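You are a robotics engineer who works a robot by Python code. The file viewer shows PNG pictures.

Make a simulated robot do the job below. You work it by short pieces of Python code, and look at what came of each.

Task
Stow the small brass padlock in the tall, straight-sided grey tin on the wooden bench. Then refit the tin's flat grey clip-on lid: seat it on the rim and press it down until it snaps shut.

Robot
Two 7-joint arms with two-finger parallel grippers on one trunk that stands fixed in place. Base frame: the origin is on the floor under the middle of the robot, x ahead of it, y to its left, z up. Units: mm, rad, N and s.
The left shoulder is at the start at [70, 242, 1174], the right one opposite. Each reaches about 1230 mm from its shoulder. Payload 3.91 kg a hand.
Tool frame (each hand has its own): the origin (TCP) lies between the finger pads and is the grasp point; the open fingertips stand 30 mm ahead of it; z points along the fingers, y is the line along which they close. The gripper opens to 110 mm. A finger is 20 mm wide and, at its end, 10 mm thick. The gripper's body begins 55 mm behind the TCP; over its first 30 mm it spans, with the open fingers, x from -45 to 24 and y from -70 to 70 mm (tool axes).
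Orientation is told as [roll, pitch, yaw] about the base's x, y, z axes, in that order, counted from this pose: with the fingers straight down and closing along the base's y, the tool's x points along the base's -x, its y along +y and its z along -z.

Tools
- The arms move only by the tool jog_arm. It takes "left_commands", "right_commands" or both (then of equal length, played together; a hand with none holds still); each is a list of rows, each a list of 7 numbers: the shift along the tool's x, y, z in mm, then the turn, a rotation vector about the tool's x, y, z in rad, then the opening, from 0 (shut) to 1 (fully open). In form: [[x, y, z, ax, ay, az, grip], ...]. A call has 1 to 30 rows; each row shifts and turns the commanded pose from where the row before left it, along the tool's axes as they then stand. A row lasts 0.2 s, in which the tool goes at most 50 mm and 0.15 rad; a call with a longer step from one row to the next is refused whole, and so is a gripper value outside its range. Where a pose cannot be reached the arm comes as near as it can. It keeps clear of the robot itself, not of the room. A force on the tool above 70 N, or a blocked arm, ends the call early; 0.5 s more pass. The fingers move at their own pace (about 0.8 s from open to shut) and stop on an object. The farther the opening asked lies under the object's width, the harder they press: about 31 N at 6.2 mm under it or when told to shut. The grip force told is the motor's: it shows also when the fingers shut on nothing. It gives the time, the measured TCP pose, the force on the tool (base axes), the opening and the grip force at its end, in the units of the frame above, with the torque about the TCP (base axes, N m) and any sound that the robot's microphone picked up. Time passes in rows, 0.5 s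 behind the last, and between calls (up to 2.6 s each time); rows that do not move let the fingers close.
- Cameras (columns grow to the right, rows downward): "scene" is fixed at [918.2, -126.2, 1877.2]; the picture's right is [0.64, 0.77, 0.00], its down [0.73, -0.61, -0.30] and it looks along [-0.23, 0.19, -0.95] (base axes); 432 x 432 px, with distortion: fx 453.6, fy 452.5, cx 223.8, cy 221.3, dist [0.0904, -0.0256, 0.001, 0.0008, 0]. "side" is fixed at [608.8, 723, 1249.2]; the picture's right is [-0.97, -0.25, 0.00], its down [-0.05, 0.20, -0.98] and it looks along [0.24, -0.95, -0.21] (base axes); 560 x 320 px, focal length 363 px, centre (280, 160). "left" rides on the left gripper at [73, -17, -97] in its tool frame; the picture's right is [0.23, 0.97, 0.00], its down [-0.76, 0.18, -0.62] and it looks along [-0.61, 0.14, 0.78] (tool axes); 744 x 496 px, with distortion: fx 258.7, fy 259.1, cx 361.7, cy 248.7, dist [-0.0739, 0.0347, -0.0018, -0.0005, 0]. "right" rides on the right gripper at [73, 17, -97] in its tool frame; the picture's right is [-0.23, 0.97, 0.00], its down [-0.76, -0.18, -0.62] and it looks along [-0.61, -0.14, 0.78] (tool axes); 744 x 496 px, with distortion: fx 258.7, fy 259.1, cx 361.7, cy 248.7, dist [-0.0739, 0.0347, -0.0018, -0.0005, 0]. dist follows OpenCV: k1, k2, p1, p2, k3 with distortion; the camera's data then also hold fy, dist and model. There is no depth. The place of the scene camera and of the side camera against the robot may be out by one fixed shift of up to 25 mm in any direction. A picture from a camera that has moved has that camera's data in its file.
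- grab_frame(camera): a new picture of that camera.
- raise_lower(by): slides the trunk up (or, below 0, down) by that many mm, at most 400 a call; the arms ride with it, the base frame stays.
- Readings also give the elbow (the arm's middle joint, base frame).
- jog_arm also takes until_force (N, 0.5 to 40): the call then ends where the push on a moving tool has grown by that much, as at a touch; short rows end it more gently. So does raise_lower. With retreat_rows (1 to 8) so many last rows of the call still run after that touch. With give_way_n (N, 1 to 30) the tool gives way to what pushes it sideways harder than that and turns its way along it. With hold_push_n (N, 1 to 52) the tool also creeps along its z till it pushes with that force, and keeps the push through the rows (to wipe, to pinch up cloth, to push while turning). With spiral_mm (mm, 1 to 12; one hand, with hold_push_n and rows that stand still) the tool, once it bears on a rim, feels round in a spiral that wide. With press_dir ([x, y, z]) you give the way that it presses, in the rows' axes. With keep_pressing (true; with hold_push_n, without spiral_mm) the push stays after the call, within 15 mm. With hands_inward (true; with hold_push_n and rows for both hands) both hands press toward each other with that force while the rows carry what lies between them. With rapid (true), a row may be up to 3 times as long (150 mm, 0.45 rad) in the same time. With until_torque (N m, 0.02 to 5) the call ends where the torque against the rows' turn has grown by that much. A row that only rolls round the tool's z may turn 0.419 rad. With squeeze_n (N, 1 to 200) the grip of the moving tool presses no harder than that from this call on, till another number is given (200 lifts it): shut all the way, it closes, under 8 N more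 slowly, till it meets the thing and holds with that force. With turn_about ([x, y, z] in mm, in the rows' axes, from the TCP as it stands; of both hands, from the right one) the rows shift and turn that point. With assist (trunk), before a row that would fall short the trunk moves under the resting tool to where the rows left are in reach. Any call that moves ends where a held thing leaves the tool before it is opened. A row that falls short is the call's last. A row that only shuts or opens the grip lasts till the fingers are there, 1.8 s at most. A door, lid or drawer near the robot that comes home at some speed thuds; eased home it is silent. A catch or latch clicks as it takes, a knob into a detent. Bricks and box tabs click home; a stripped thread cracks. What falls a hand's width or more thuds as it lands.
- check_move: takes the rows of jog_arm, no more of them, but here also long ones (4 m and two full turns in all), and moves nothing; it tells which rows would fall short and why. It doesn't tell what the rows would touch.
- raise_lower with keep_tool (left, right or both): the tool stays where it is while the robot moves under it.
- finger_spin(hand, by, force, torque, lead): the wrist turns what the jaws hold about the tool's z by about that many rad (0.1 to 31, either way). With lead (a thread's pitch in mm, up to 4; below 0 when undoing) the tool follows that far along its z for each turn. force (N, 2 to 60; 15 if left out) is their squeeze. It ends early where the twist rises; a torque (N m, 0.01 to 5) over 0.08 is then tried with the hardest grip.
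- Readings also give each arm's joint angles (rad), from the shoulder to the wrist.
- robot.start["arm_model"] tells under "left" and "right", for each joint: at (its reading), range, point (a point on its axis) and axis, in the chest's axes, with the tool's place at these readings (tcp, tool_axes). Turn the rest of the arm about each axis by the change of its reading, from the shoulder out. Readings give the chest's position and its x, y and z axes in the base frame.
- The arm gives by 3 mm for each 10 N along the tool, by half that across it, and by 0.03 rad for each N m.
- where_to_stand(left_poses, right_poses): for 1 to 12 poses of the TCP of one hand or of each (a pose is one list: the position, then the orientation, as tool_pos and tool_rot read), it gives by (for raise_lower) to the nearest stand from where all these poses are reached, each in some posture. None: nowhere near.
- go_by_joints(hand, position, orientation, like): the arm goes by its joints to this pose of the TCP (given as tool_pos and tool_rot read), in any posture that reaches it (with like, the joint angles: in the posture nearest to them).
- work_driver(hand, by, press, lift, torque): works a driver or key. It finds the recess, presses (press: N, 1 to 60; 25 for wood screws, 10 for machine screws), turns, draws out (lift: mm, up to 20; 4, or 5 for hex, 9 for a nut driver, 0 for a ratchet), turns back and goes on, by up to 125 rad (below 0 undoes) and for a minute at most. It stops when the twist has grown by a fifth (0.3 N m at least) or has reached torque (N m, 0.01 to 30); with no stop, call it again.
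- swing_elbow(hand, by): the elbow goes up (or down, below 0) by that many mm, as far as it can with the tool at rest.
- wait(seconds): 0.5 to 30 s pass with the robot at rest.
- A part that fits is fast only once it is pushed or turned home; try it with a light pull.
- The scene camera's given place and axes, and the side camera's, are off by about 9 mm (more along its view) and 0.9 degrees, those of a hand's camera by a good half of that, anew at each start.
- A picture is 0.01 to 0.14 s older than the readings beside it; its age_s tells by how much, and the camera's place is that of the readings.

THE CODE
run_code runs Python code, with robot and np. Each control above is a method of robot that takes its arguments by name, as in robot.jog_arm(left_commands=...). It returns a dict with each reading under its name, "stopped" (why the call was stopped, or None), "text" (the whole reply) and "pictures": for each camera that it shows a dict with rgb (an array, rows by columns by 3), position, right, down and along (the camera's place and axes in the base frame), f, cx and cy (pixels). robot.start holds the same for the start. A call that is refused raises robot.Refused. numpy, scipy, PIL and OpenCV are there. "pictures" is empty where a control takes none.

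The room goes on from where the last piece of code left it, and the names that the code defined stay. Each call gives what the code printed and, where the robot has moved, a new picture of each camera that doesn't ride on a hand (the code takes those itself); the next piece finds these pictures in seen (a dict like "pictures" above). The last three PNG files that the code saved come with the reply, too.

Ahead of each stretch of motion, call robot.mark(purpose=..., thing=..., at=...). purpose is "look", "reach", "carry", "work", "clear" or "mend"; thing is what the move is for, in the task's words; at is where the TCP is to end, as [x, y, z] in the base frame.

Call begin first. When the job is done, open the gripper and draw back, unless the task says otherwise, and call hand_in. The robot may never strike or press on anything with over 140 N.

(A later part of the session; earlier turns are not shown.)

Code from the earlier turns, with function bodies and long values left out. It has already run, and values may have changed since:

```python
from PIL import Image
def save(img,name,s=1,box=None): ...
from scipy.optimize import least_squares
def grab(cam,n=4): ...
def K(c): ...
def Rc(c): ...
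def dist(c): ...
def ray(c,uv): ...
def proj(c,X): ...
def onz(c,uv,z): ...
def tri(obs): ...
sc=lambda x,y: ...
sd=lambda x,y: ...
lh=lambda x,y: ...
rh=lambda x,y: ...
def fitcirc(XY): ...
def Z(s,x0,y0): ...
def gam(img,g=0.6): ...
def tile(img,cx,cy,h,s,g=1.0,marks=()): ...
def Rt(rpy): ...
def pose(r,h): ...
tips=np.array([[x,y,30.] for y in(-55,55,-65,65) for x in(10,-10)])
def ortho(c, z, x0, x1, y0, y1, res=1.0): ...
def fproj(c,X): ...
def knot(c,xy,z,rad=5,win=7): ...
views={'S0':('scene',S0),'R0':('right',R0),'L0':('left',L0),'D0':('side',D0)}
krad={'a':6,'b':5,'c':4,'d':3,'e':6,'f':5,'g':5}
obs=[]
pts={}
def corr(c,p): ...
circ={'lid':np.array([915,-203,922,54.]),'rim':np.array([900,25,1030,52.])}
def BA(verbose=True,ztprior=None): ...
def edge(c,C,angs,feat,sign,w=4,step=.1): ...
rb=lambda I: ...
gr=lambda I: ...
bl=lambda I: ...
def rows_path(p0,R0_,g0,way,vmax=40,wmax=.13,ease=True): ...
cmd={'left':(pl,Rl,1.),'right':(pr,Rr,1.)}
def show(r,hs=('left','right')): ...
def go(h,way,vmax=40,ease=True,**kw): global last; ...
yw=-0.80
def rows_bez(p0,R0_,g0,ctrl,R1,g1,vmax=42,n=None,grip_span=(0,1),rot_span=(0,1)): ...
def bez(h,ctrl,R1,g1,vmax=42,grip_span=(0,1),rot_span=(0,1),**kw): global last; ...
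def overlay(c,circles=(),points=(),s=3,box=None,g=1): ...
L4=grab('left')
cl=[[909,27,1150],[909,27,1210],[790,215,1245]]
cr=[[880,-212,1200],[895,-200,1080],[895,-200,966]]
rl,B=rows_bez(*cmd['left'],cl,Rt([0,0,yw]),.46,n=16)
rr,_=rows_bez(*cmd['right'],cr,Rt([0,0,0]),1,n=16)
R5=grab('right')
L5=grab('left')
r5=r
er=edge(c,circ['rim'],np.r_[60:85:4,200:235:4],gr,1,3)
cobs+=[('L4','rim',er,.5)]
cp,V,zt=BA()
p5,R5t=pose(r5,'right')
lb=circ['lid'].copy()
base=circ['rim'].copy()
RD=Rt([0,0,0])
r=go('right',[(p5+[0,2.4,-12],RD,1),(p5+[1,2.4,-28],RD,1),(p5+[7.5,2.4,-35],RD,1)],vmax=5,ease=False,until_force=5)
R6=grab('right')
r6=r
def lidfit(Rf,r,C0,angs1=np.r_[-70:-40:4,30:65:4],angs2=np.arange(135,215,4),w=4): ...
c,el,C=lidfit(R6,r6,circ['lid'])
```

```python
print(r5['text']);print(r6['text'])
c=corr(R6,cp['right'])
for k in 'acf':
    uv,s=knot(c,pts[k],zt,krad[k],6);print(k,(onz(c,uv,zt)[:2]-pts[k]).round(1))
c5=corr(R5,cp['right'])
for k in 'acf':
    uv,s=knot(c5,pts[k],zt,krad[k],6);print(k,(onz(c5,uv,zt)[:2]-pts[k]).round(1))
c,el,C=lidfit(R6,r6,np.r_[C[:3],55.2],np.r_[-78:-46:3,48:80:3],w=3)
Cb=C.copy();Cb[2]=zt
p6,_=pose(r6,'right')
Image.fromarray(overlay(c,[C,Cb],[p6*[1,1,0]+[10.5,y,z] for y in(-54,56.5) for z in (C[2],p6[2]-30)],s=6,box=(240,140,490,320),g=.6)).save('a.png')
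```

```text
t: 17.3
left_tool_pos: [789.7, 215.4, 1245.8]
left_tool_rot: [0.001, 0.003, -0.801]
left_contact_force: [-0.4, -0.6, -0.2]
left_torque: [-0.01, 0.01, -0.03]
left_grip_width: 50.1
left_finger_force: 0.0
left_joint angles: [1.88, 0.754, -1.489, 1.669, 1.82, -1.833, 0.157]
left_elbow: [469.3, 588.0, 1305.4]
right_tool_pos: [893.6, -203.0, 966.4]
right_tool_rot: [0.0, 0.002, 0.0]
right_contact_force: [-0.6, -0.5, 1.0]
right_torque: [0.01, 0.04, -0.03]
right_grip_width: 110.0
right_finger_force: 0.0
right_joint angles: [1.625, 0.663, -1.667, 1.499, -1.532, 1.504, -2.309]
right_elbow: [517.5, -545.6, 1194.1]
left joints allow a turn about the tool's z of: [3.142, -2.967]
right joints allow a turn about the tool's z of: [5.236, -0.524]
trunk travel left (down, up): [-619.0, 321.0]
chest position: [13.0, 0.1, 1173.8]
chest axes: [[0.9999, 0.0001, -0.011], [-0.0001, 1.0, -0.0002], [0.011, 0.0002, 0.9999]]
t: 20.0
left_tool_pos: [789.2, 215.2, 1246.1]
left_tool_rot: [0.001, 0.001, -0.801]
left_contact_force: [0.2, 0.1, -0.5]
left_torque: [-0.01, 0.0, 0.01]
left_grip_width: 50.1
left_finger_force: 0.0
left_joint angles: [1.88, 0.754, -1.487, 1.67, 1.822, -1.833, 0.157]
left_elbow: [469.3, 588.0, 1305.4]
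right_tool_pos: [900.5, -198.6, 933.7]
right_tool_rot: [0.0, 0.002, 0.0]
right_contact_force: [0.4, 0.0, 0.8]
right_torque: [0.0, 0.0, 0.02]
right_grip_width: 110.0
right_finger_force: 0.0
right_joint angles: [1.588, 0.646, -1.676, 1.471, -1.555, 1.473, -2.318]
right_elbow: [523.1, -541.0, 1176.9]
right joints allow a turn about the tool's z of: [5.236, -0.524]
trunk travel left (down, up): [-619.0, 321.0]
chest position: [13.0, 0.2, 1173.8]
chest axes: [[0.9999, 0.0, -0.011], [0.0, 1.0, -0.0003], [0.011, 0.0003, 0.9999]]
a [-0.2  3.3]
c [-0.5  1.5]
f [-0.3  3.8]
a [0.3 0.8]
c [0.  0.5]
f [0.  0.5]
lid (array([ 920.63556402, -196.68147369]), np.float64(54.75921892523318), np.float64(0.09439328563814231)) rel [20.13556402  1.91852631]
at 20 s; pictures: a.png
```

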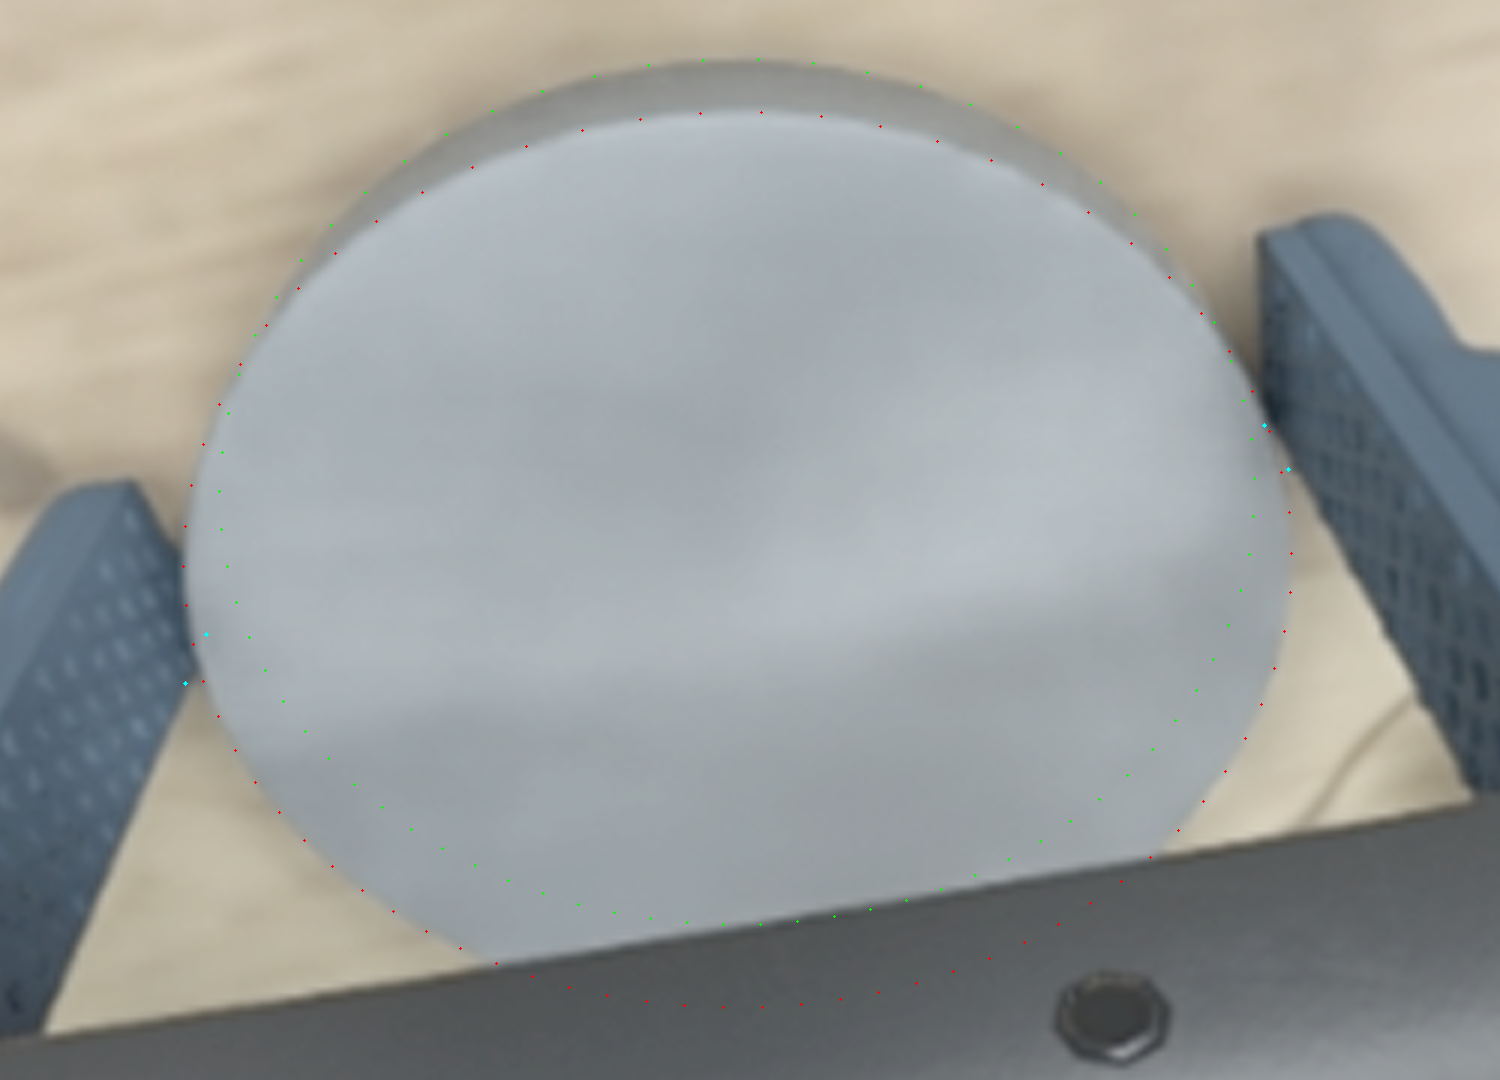

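```python
robot.mark(purpose='reach',thing="tin's flat grey clip-on lid",at=[902,-198.5,930.5])
r=robot.jog_arm(right_commands=[[-1.5,0.3,3.2,0,0,0,1],[0,0,0,0,0,0,1],[0,0,0,0,0,0,0]],squeeze_n=18);show(r,['right'])
r7=r;R7=grab('right')
c,el,C=lidfit(R7,r7,np.r_[C[:3],55.2],np.r_[-78:-46:3,48:80:3],w=4)
for k in 'acf':
    uv,s=knot(c,pts[k],zt,krad[k],6);print(k,(onz(c,uv,zt)[:2]-pts[k]).round(1))
Cb=C.copy();Cb[2]=zt
Image.fromarray(overlay(c,[C,Cb],s=6,box=(240,140,490,320),g=.6)).save('a.png')
rr_=robot.grab_frame(camera='right');print(rr_['text'])
```

```text
t 21.3 stopped: None []
right [902.5, -198.9, 931.6] [-0.003, 0.005, 0.001] F [0.1, -0.3, 0.0] T [0.0, -0.01, 0.02] w 108.6 18.7 q [1.587, 0.644, -1.676, 1.466, -1.553, 1.473, -2.321] el [524.8, -535.7, 1177.9]
lid (array([ 922.73435016, -198.04758377]), np.float64(55.20595917459563), np.float64(0.09741422039643585)) rel [20.23435016  0.85241623]
a [0.5 1.5]
c [0.3 0.5]
f [0.7 2. ]
taken
at 21 s; pictures: scene, side, a.png
```

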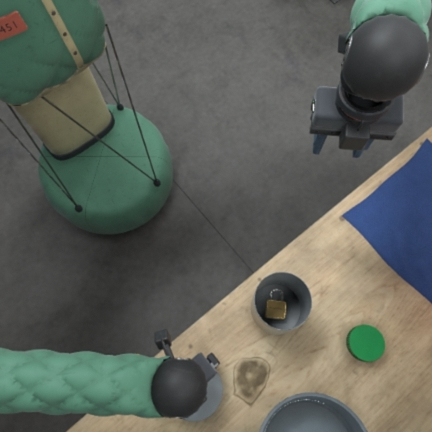

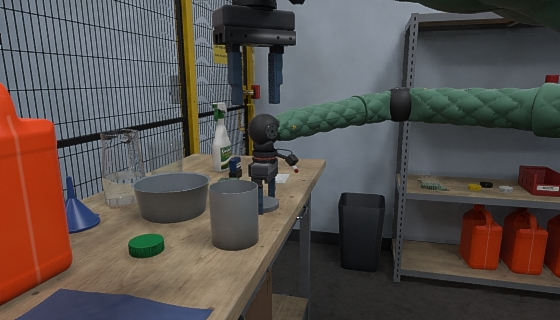

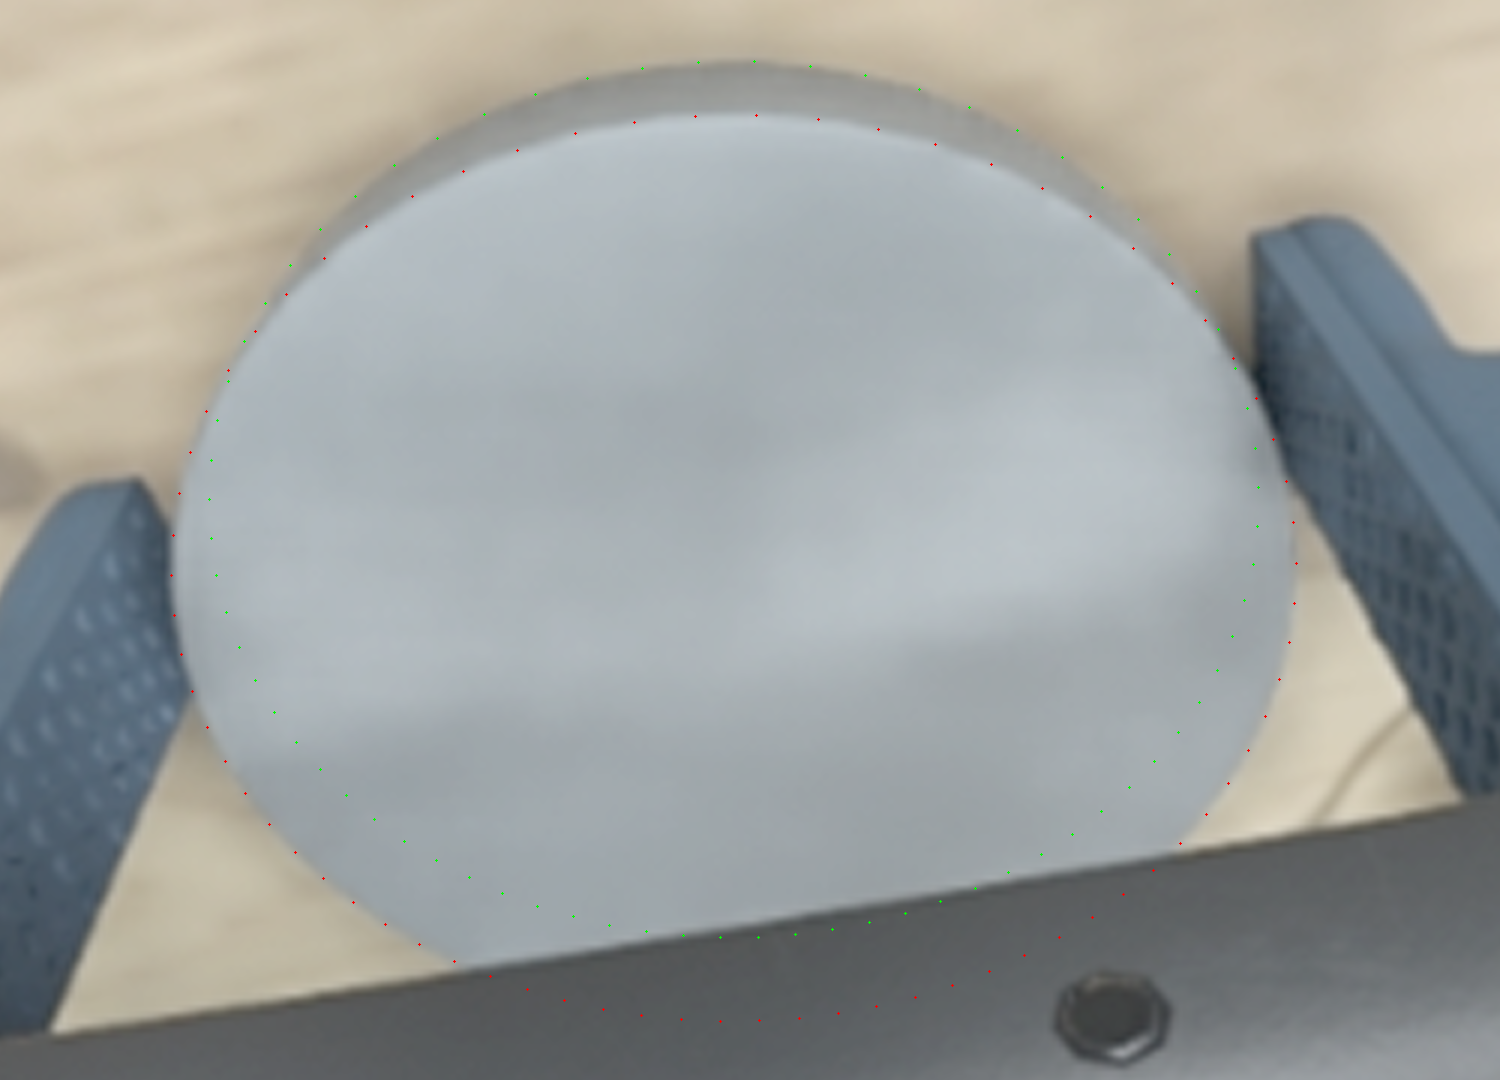

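```python
p7,R7t=pose(r7,'right');cmd['right']=(p7,RD,0.)
c7=corr(R7,cp['right']);C7=C.copy()
def lid_in_hand(Rf):
    c=dict(c7);c['rgb']=Rf['rgb']
    el=np.r_[edge(c,C7,np.r_[-72:-48:3,50:76:3],rb,1,4),edge(c,C7,np.arange(135,215,4),bl,-1,4)]
    f=fitcirc(onz(c,el,C7[2])[:,:2]);d=np.r_[f[0]-C7[:2],f[1]-C7[3],f[2]];print('lid change in hand',d.round(2));return d
robot.mark(purpose='carry',thing="tin's flat grey clip-on lid",at=[886.5,28,1084])
r=go('right',[(p7+[0,0,18],RD,0)],vmax=10)
R8=grab('right',1);d=lid_in_hand(R8)
if np.abs(d).max()<.7 and r['right_grip_width']>108:
    ctrl=[[902,-199,1120],[900,-190,1125],[886.5,28,1110],[886.5,28,1084]]
    rows,B=rows_bez(*cmd['right'],ctrl,RD,0)
    dd=np.linalg.norm(B[:,:2]+[20,0]-circ['rim'][:2],axis=1);print('lowest TCP near tin',B[dd<135,2].min());assert B[dd<135,2].min()>1078
    r=bez('right',ctrl,RD,0,vmax=38)
    R8=grab('right');lid_in_hand(R8)
r8=r
save(R8['rgb'],'a.png',2)
```

```text
t 22.4 stopped: None []
right [902.9, -197.4, 948.9] [-0.003, 0.003, 0.001] F [-0.4, 1.3, 0.1] T [0.0, 0.0, 0.01] w 108.6 18.3 q [1.602, 0.644, -1.667, 1.468, -1.545, 1.492, -2.32] el [526.2, -538.4, 1181.9]
lid change in hand [-0.13  0.26  0.07  0.61]
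lowest TCP near tin 1084.0
t 26.1 stopped: None []
right [885.4, 30.3, 1079.9] [0.001, 0.0, 0.0] F [0.3, 0.3, 0.6] T [0.01, 0.03, -0.05] w 108.6 18.2 q [1.728, 0.332, -1.607, 1.37, -1.436, 1.607, -2.103] el [587.2, -384.8, 1251.6]
lid change in hand [-0.22  0.1   0.42  1.89]
at 26 s; pictures: scene, side, a.png
```

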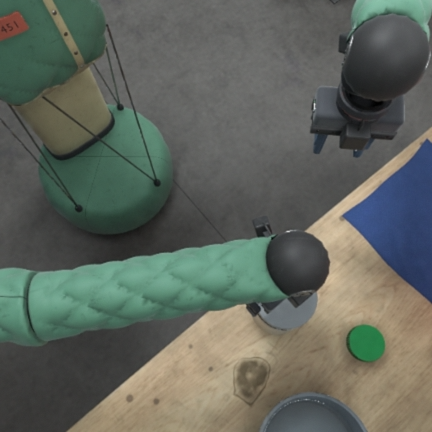

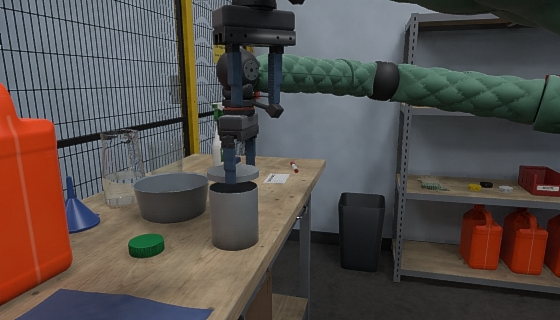

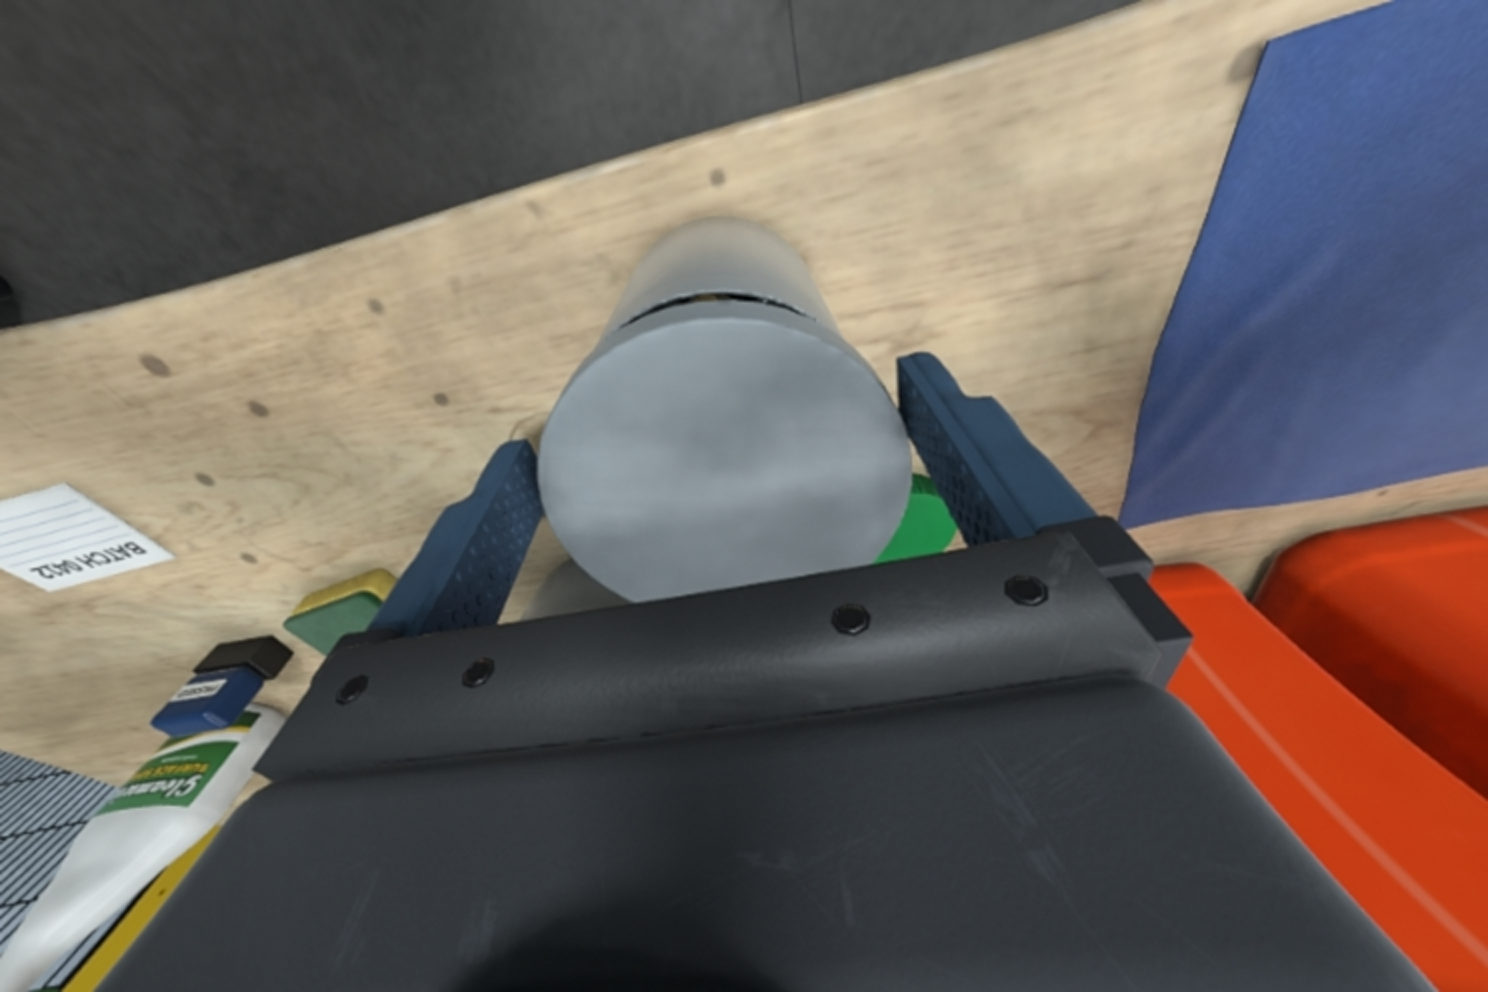

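```python
def relmap(cfrom,cto,X):  # point fixed in camera
    return cto['position']+Rc(cto)@(Rc(cfrom).T@(np.array(X)-cfrom['position']))
def localise(Rf,ks='abcdfg',extra=()):
    c=corr(Rf,cp['right']);o=[(k,knot(c,pts[k],zt,krad[k],7)[0]) for k in ks]
    o+=list(extra)
    def res(p):
        d=corr(c,p);return np.r_[np.concatenate([(fproj(d,np.r_[pts[k],zt])[0]-uv)/(.3 if len(k)==1 else 1.) for k,uv in o]),p/[1.5,1.5,1.5,.002,.002,.002]]
    s=least_squares(res,np.zeros(6),x_scale=[1,1,1,.002,.002,.002],loss='soft_l1');d=corr(c,s.x)
    print('cam shift',(d['position']-c['position']).round(1),s.x[3:].round(4),'res',s.fun[:-6].round(1));return c,d
c8,d8=localise(R8,extra=[('cl',np.array([633.3,20.5]))])
for cc in(c8,d8):
    top=relmap(c7,cc,C7[:3]);bot=relmap(c7,cc,np.r_[C7[:2],zt]);print('lid top',top.round(1),'bot',bot.round(1),'rim',circ['rim'].round(1))
base=circ['rim'].copy();base[2]=zt
Ct=np.r_[top,C7[3]];Cb=np.r_[bot,C7[3]]
Image.fromarray(overlay(d8,[Ct,Cb,circ['rim'],base],s=7,box=(260,100,470,310),g=1)).save('a.png')
D8=grab('side',6);S8=grab('scene');L8=grab('left')
Image.fromarray(np.hstack([overlay(corr(D8,cp['side']),k,s=11,box=(200,150,270,215),g=.7) for k in ([],[Ct,Cb,circ['rim']])])).save('b.png')
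save(L8['rgb'],'c.png',9,(260,190,360,300))
```

```text
cam shift [-1.1 -1.2 -0.2] [ 0.0007 -0.0011  0.0005] res [ 0.4  0.6 -0.8 -0.6 -0.1  0.2  0.3  0.2 -1.1 -0.8  1.   0.1 -0.3 -0.4]
lid top [ 906.1   31.7 1062.4] bot [ 906.2   31.7 1048.8] rim [ 906.6   28.9 1025.5   52.9]
lid top [ 904.9   30.4 1062.1] bot [ 905.    30.4 1048.5] rim [ 906.6   28.9 1025.5   52.9]
at 26 s; pictures: a.png, b.png, c.png
```

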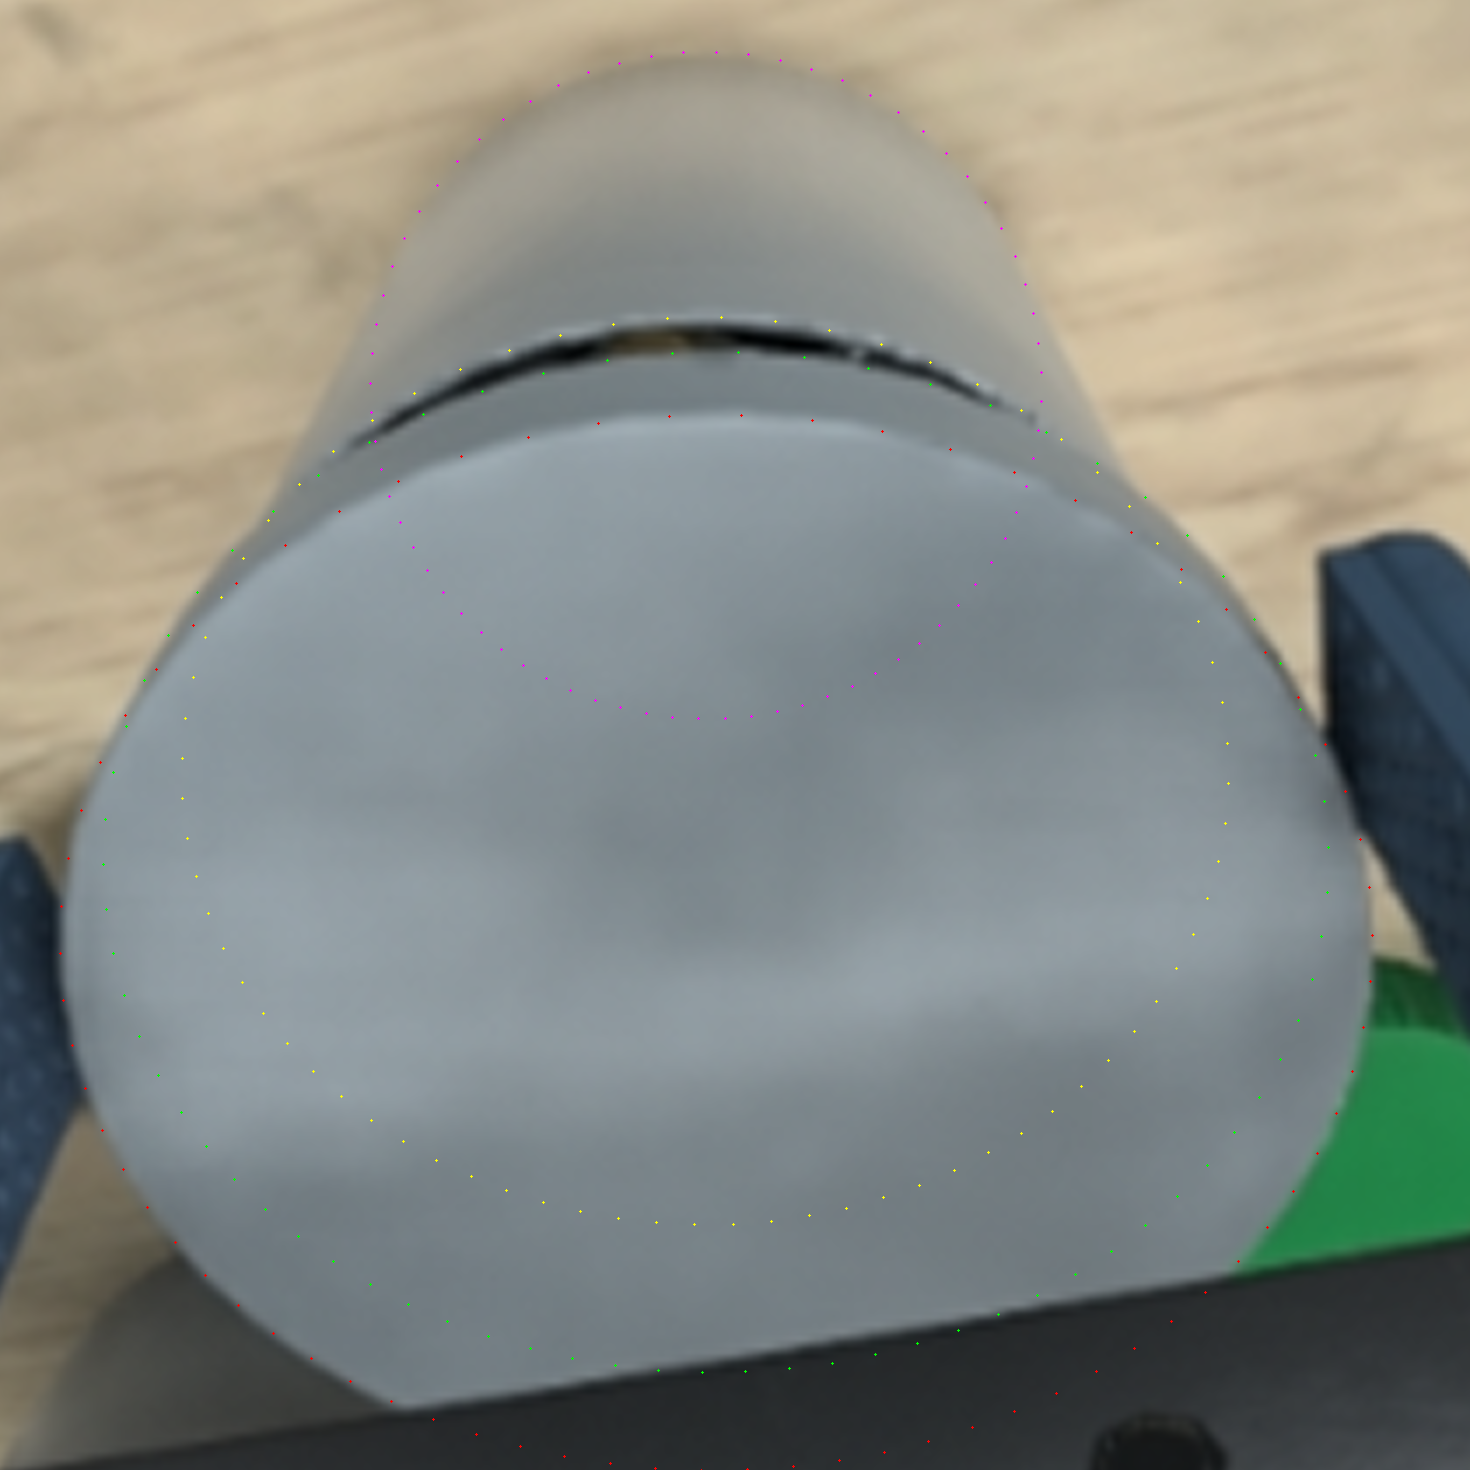

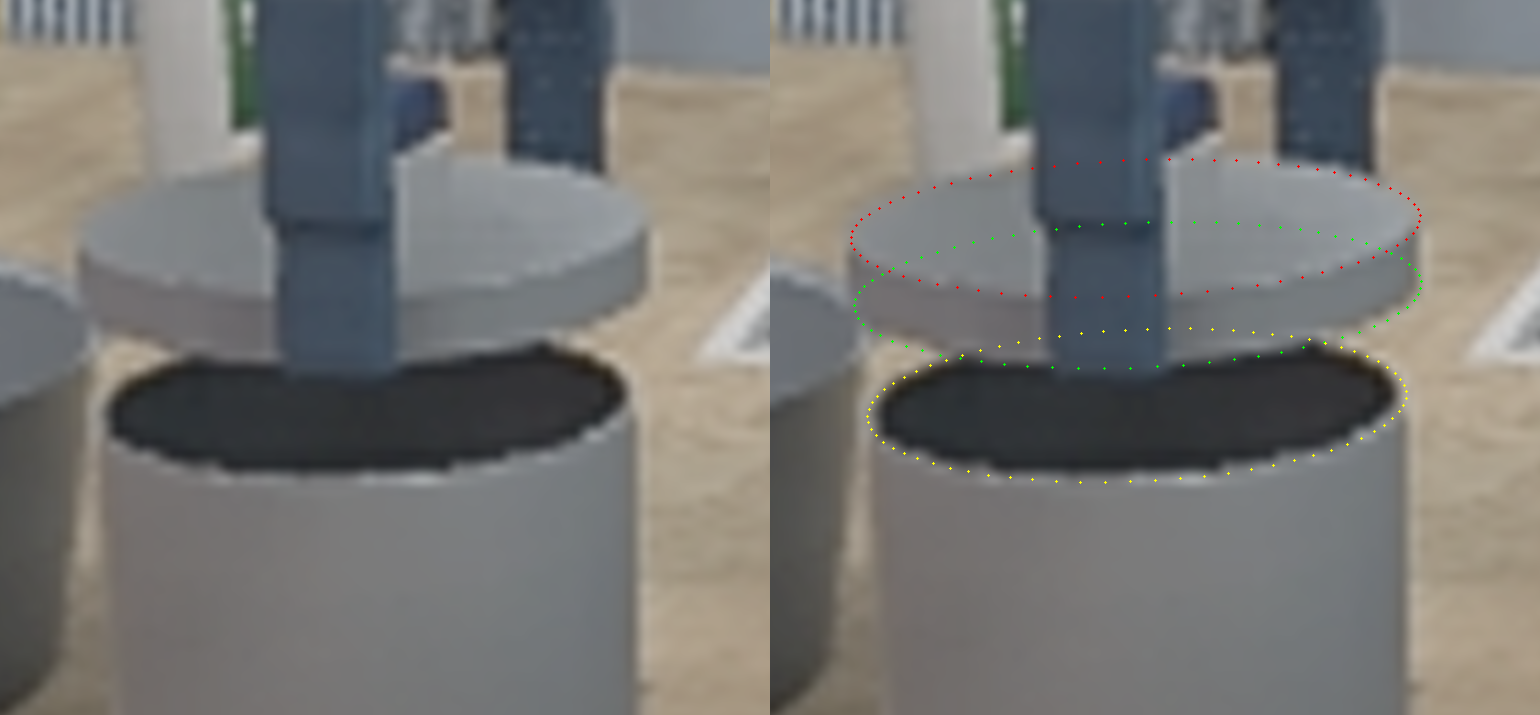

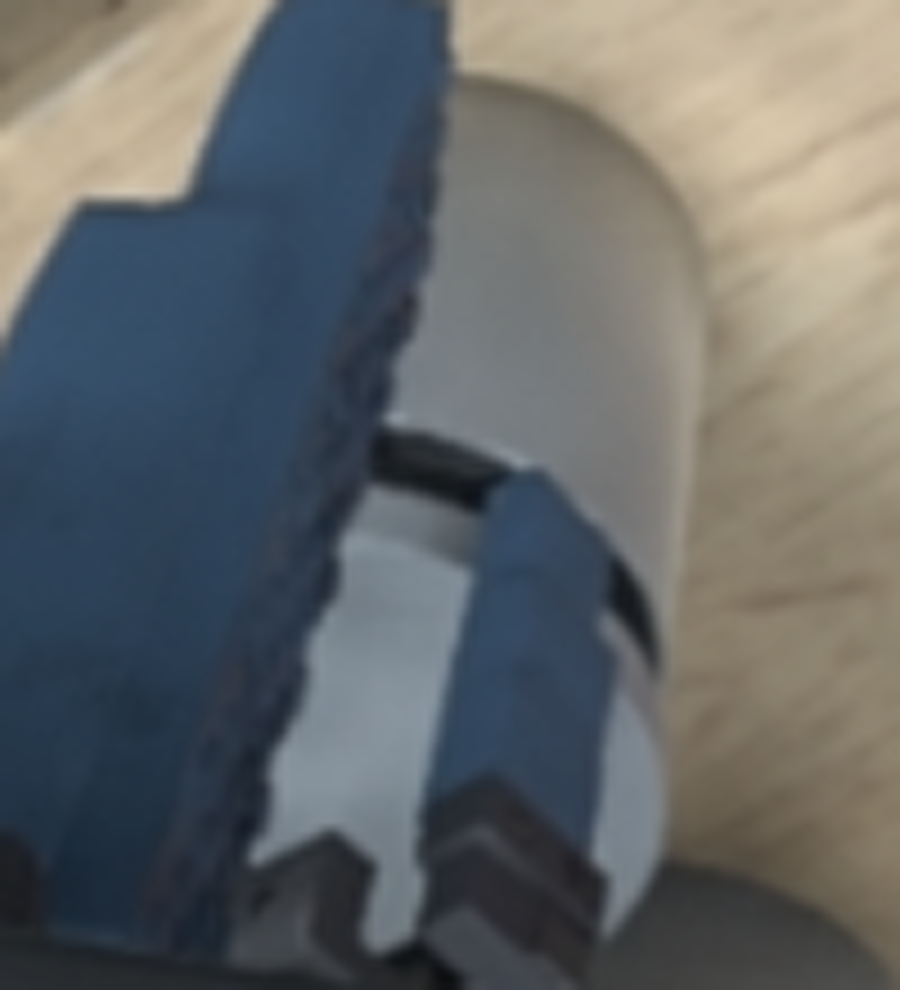

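```python
def shift_rows(d,fr,g=0.):
    d=RD.T@np.array(d,float);return [[*map(float,d*f),0,0,0,g] for f in fr]
robot.mark(purpose='carry',thing="tin's flat grey clip-on lid",at=[887,28.8,1060.5])
rows=shift_rows([1.6,-1.5,-12],[.4,.6])+shift_rows([0,0,-7.5],[.6,.3,.1])
r=robot.jog_arm(right_commands=rows,until_force=5);show(r,['right']);r9=r
def inspect():
    global Rn,Dn,dn,top,bot
    Rn=grab('right');c,dn=localise(Rn)
    top=relmap(c7,dn,C7[:3]);bot=relmap(c7,dn,np.r_[C7[:2],zt]);print('lid top',top.round(1),'bot',bot.round(1),'rim',circ['rim'].round(1))
    Ct=np.r_[top,C7[3]];Cb=np.r_[bot,C7[3]]
    Image.fromarray(overlay(dn,[Ct,Cb,circ['rim'],base],s=6,box=(250,100,480,310),g=1)).save('a.png')
    Dn=grab('side',6)
    Image.fromarray(np.hstack([overlay(corr(Dn,cp['side']),k,s=10,box=(200,155,270,255),g=.7) for k in ([],[Ct,Cb,circ['rim'],base])])).save('b.png')
inspect()
```

```text
t 27.5 stopped: None []
right [887.8, 27.7, 1061.6] [-0.001, 0.0, 0.0] F [-0.4, 0.9, -0.4] T [-0.02, -0.01, 0.03] w 108.6 18.6 q [1.709, 0.335, -1.614, 1.374, -1.45, 1.59, -2.105] el [589.9, -385.0, 1244.2]
cam shift [-0.4 -1.5  0.8] [ 0.0003 -0.0025  0.0005] res [-0.1  0.4 -1.2 -0.8  0.5  0.2 -0.   0.2 -0.5 -0.4  1.4  0.2]
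lid top [ 906.9   27.2 1043.5] bot [ 906.9   27.2 1029.9] rim [ 906.6   28.9 1025.5   52.9]
at 28 s; pictures: scene, side, a.png, b.png
```

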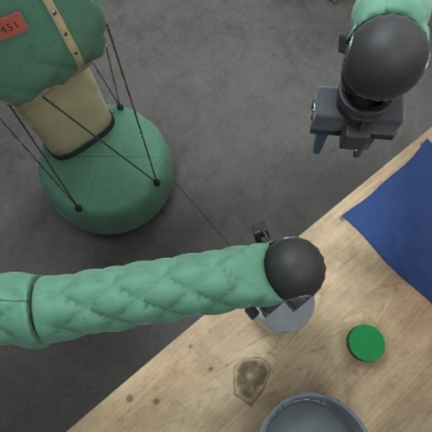

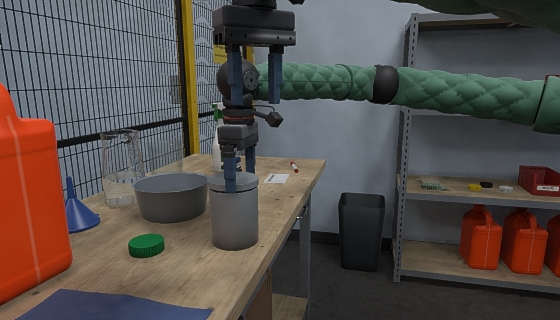

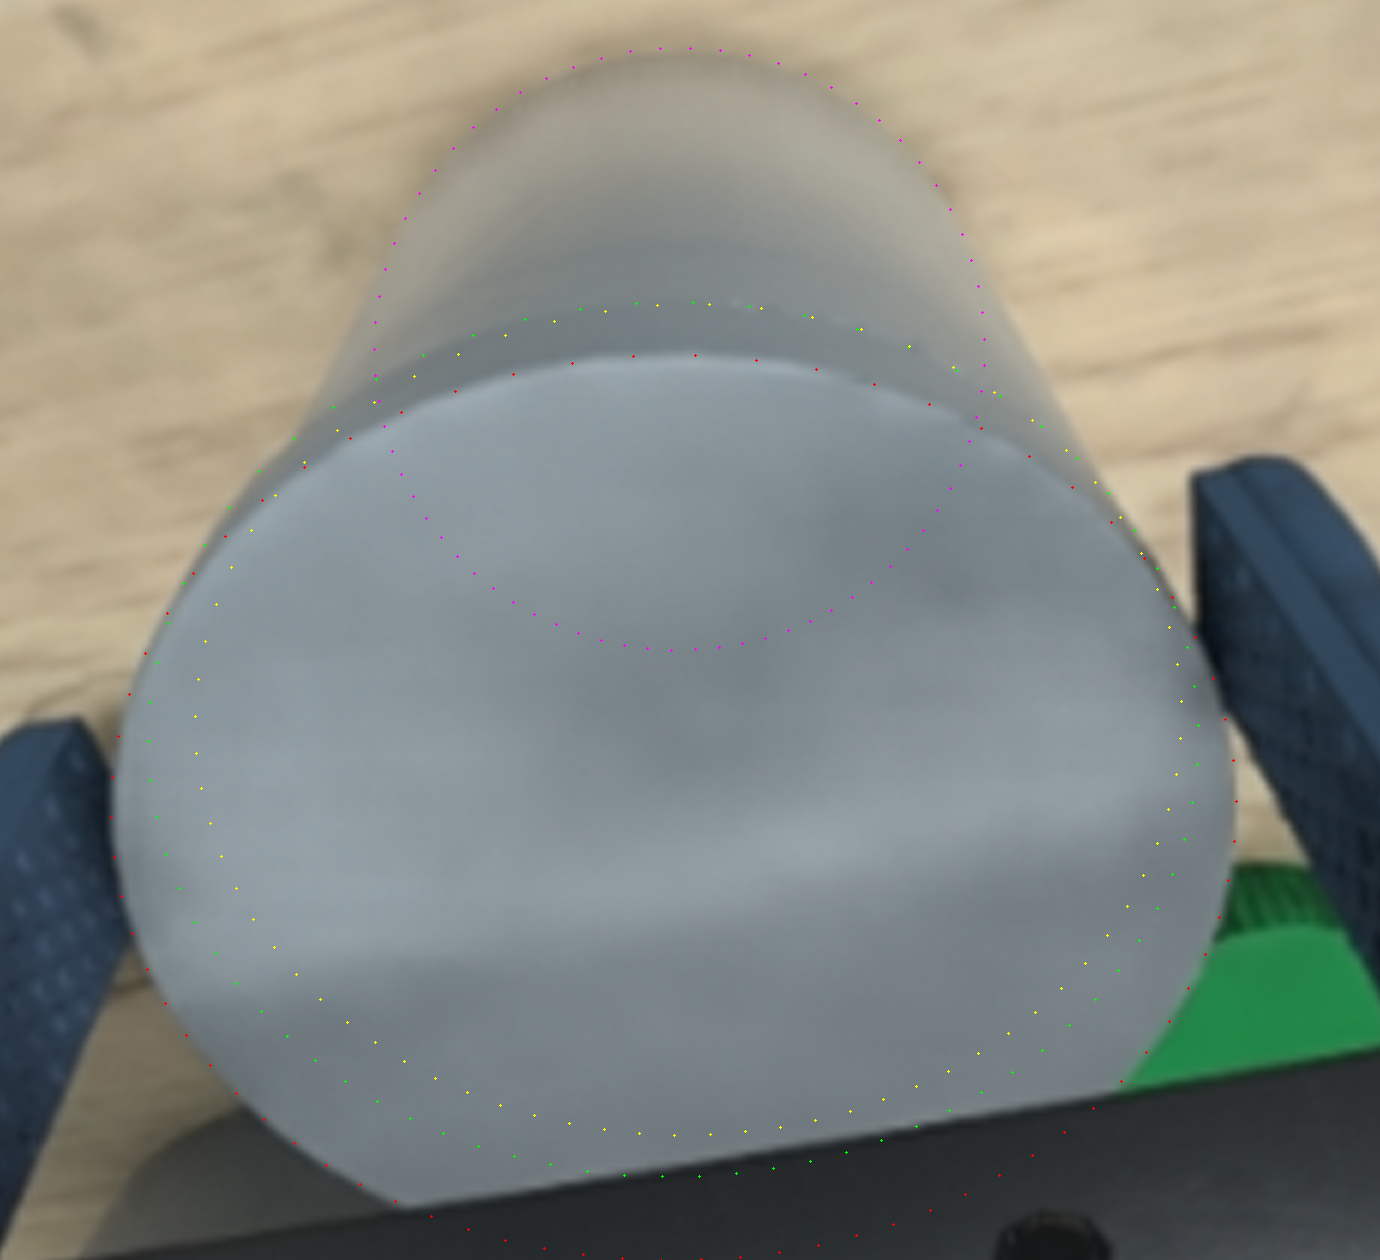

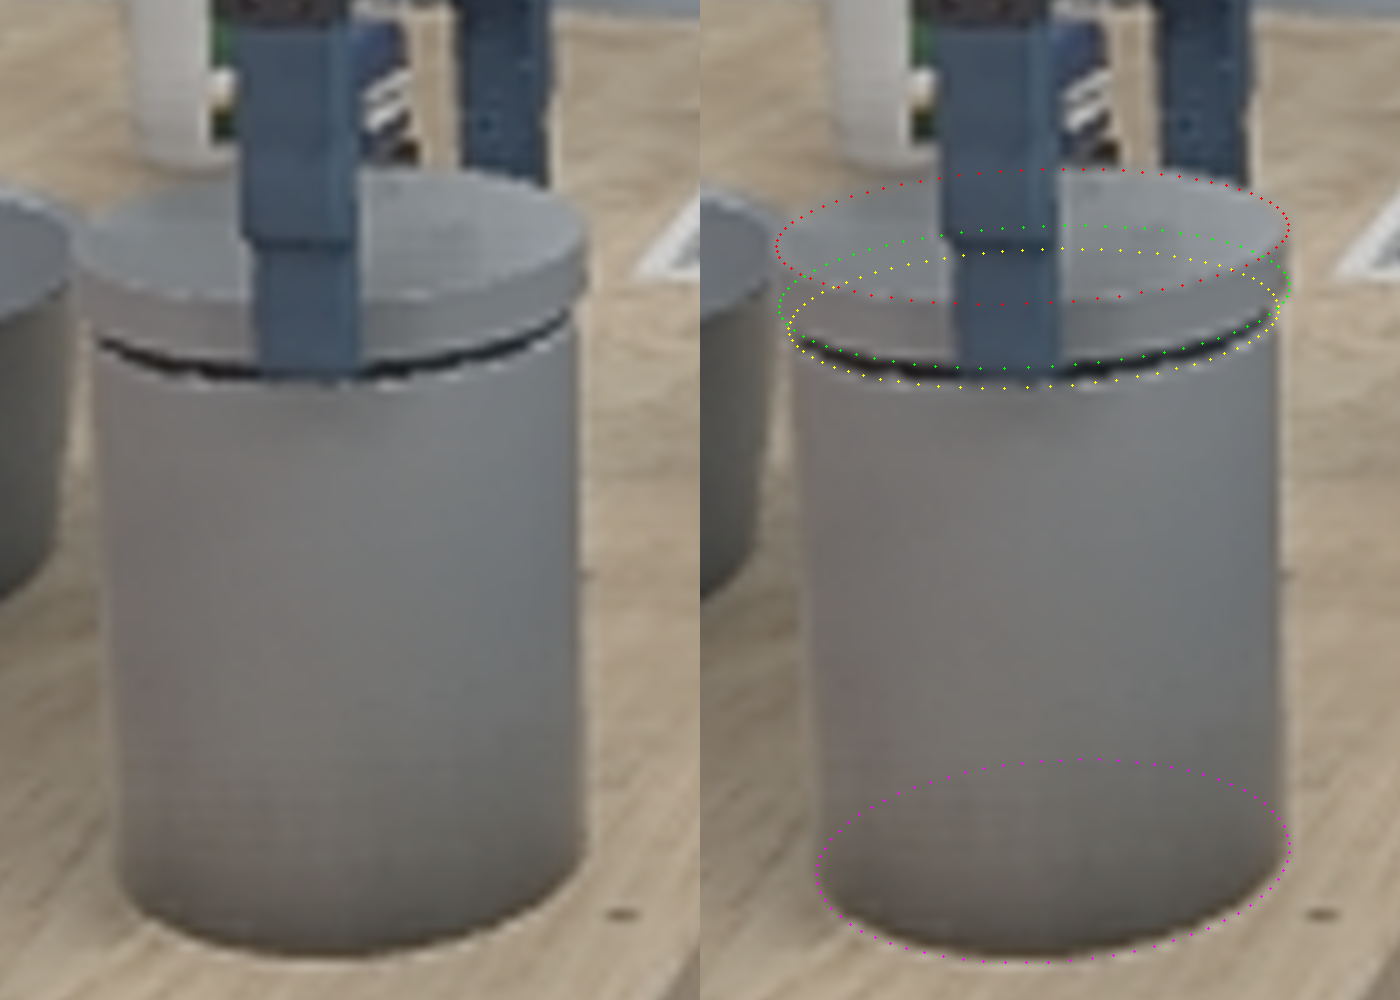

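```python
robot.mark(purpose='carry',thing="tin's flat grey clip-on lid",at=[887.3,29.1,1046])
rows=shift_rows([-.5,1.4,-1.5],[1])+shift_rows([0,0,-16.5],[1/11]*11)
r=robot.jog_arm(right_commands=rows,until_force=6);print(r['text']);r10=r
inspect()
```

```text
t: 30.8
left_tool_pos: [789.8, 215.4, 1245.4]
left_tool_rot: [-0.001, 0.001, -0.801]
left_contact_force: [-0.5, 0.2, -0.1]
left_torque: [-0.02, -0.02, -0.03]
left_grip_width: 50.1
left_finger_force: 0.0
left_joint angles: [1.881, 0.752, -1.487, 1.67, 1.822, -1.834, 0.159]
left_elbow: [469.3, 582.6, 1305.2]
right_tool_pos: [887.9, 28.6, 1048.0]
right_tool_rot: [-0.001, 0.0, 0.0]
right_contact_force: [-0.4, 1.0, -0.5]
right_torque: [-0.02, 0.01, 0.05]
right_grip_width: 108.5
right_finger_force: 18.0
right_joint angles: [1.696, 0.335, -1.62, 1.377, -1.461, 1.578, -2.101]
right_elbow: [588.9, -386.1, 1237.0]
right joints allow a turn about the tool's z of: [5.411, -0.873]
trunk travel left (down, up): [-619.0, 321.0]
chest position: [13.3, 2.7, 1172.7]
chest axes: [[0.9999, 0.0, -0.0114], [0.0, 1.0, -0.0018], [0.0114, 0.0018, 0.9999]]
stopped in row 12 (right hand): the force on the tool changed by as much as was asked; the commanded pose now lies on the row's line, as far along as the tool got
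cam shift [-0.9 -1.1  0.2] [ 0.0004 -0.0015  0.0008] res [ 0.4  0.9 -0.8 -0.8  0.2  0.2  0.1  0.  -1.2 -0.4  0.5 -0.2]
lid top [ 906.7   28.2 1029.6] bot [ 906.7   28.3 1016. ] rim [ 906.6   28.9 1025.5   52.9]
at 31 s; pictures: scene, side, a.png, b.png
```

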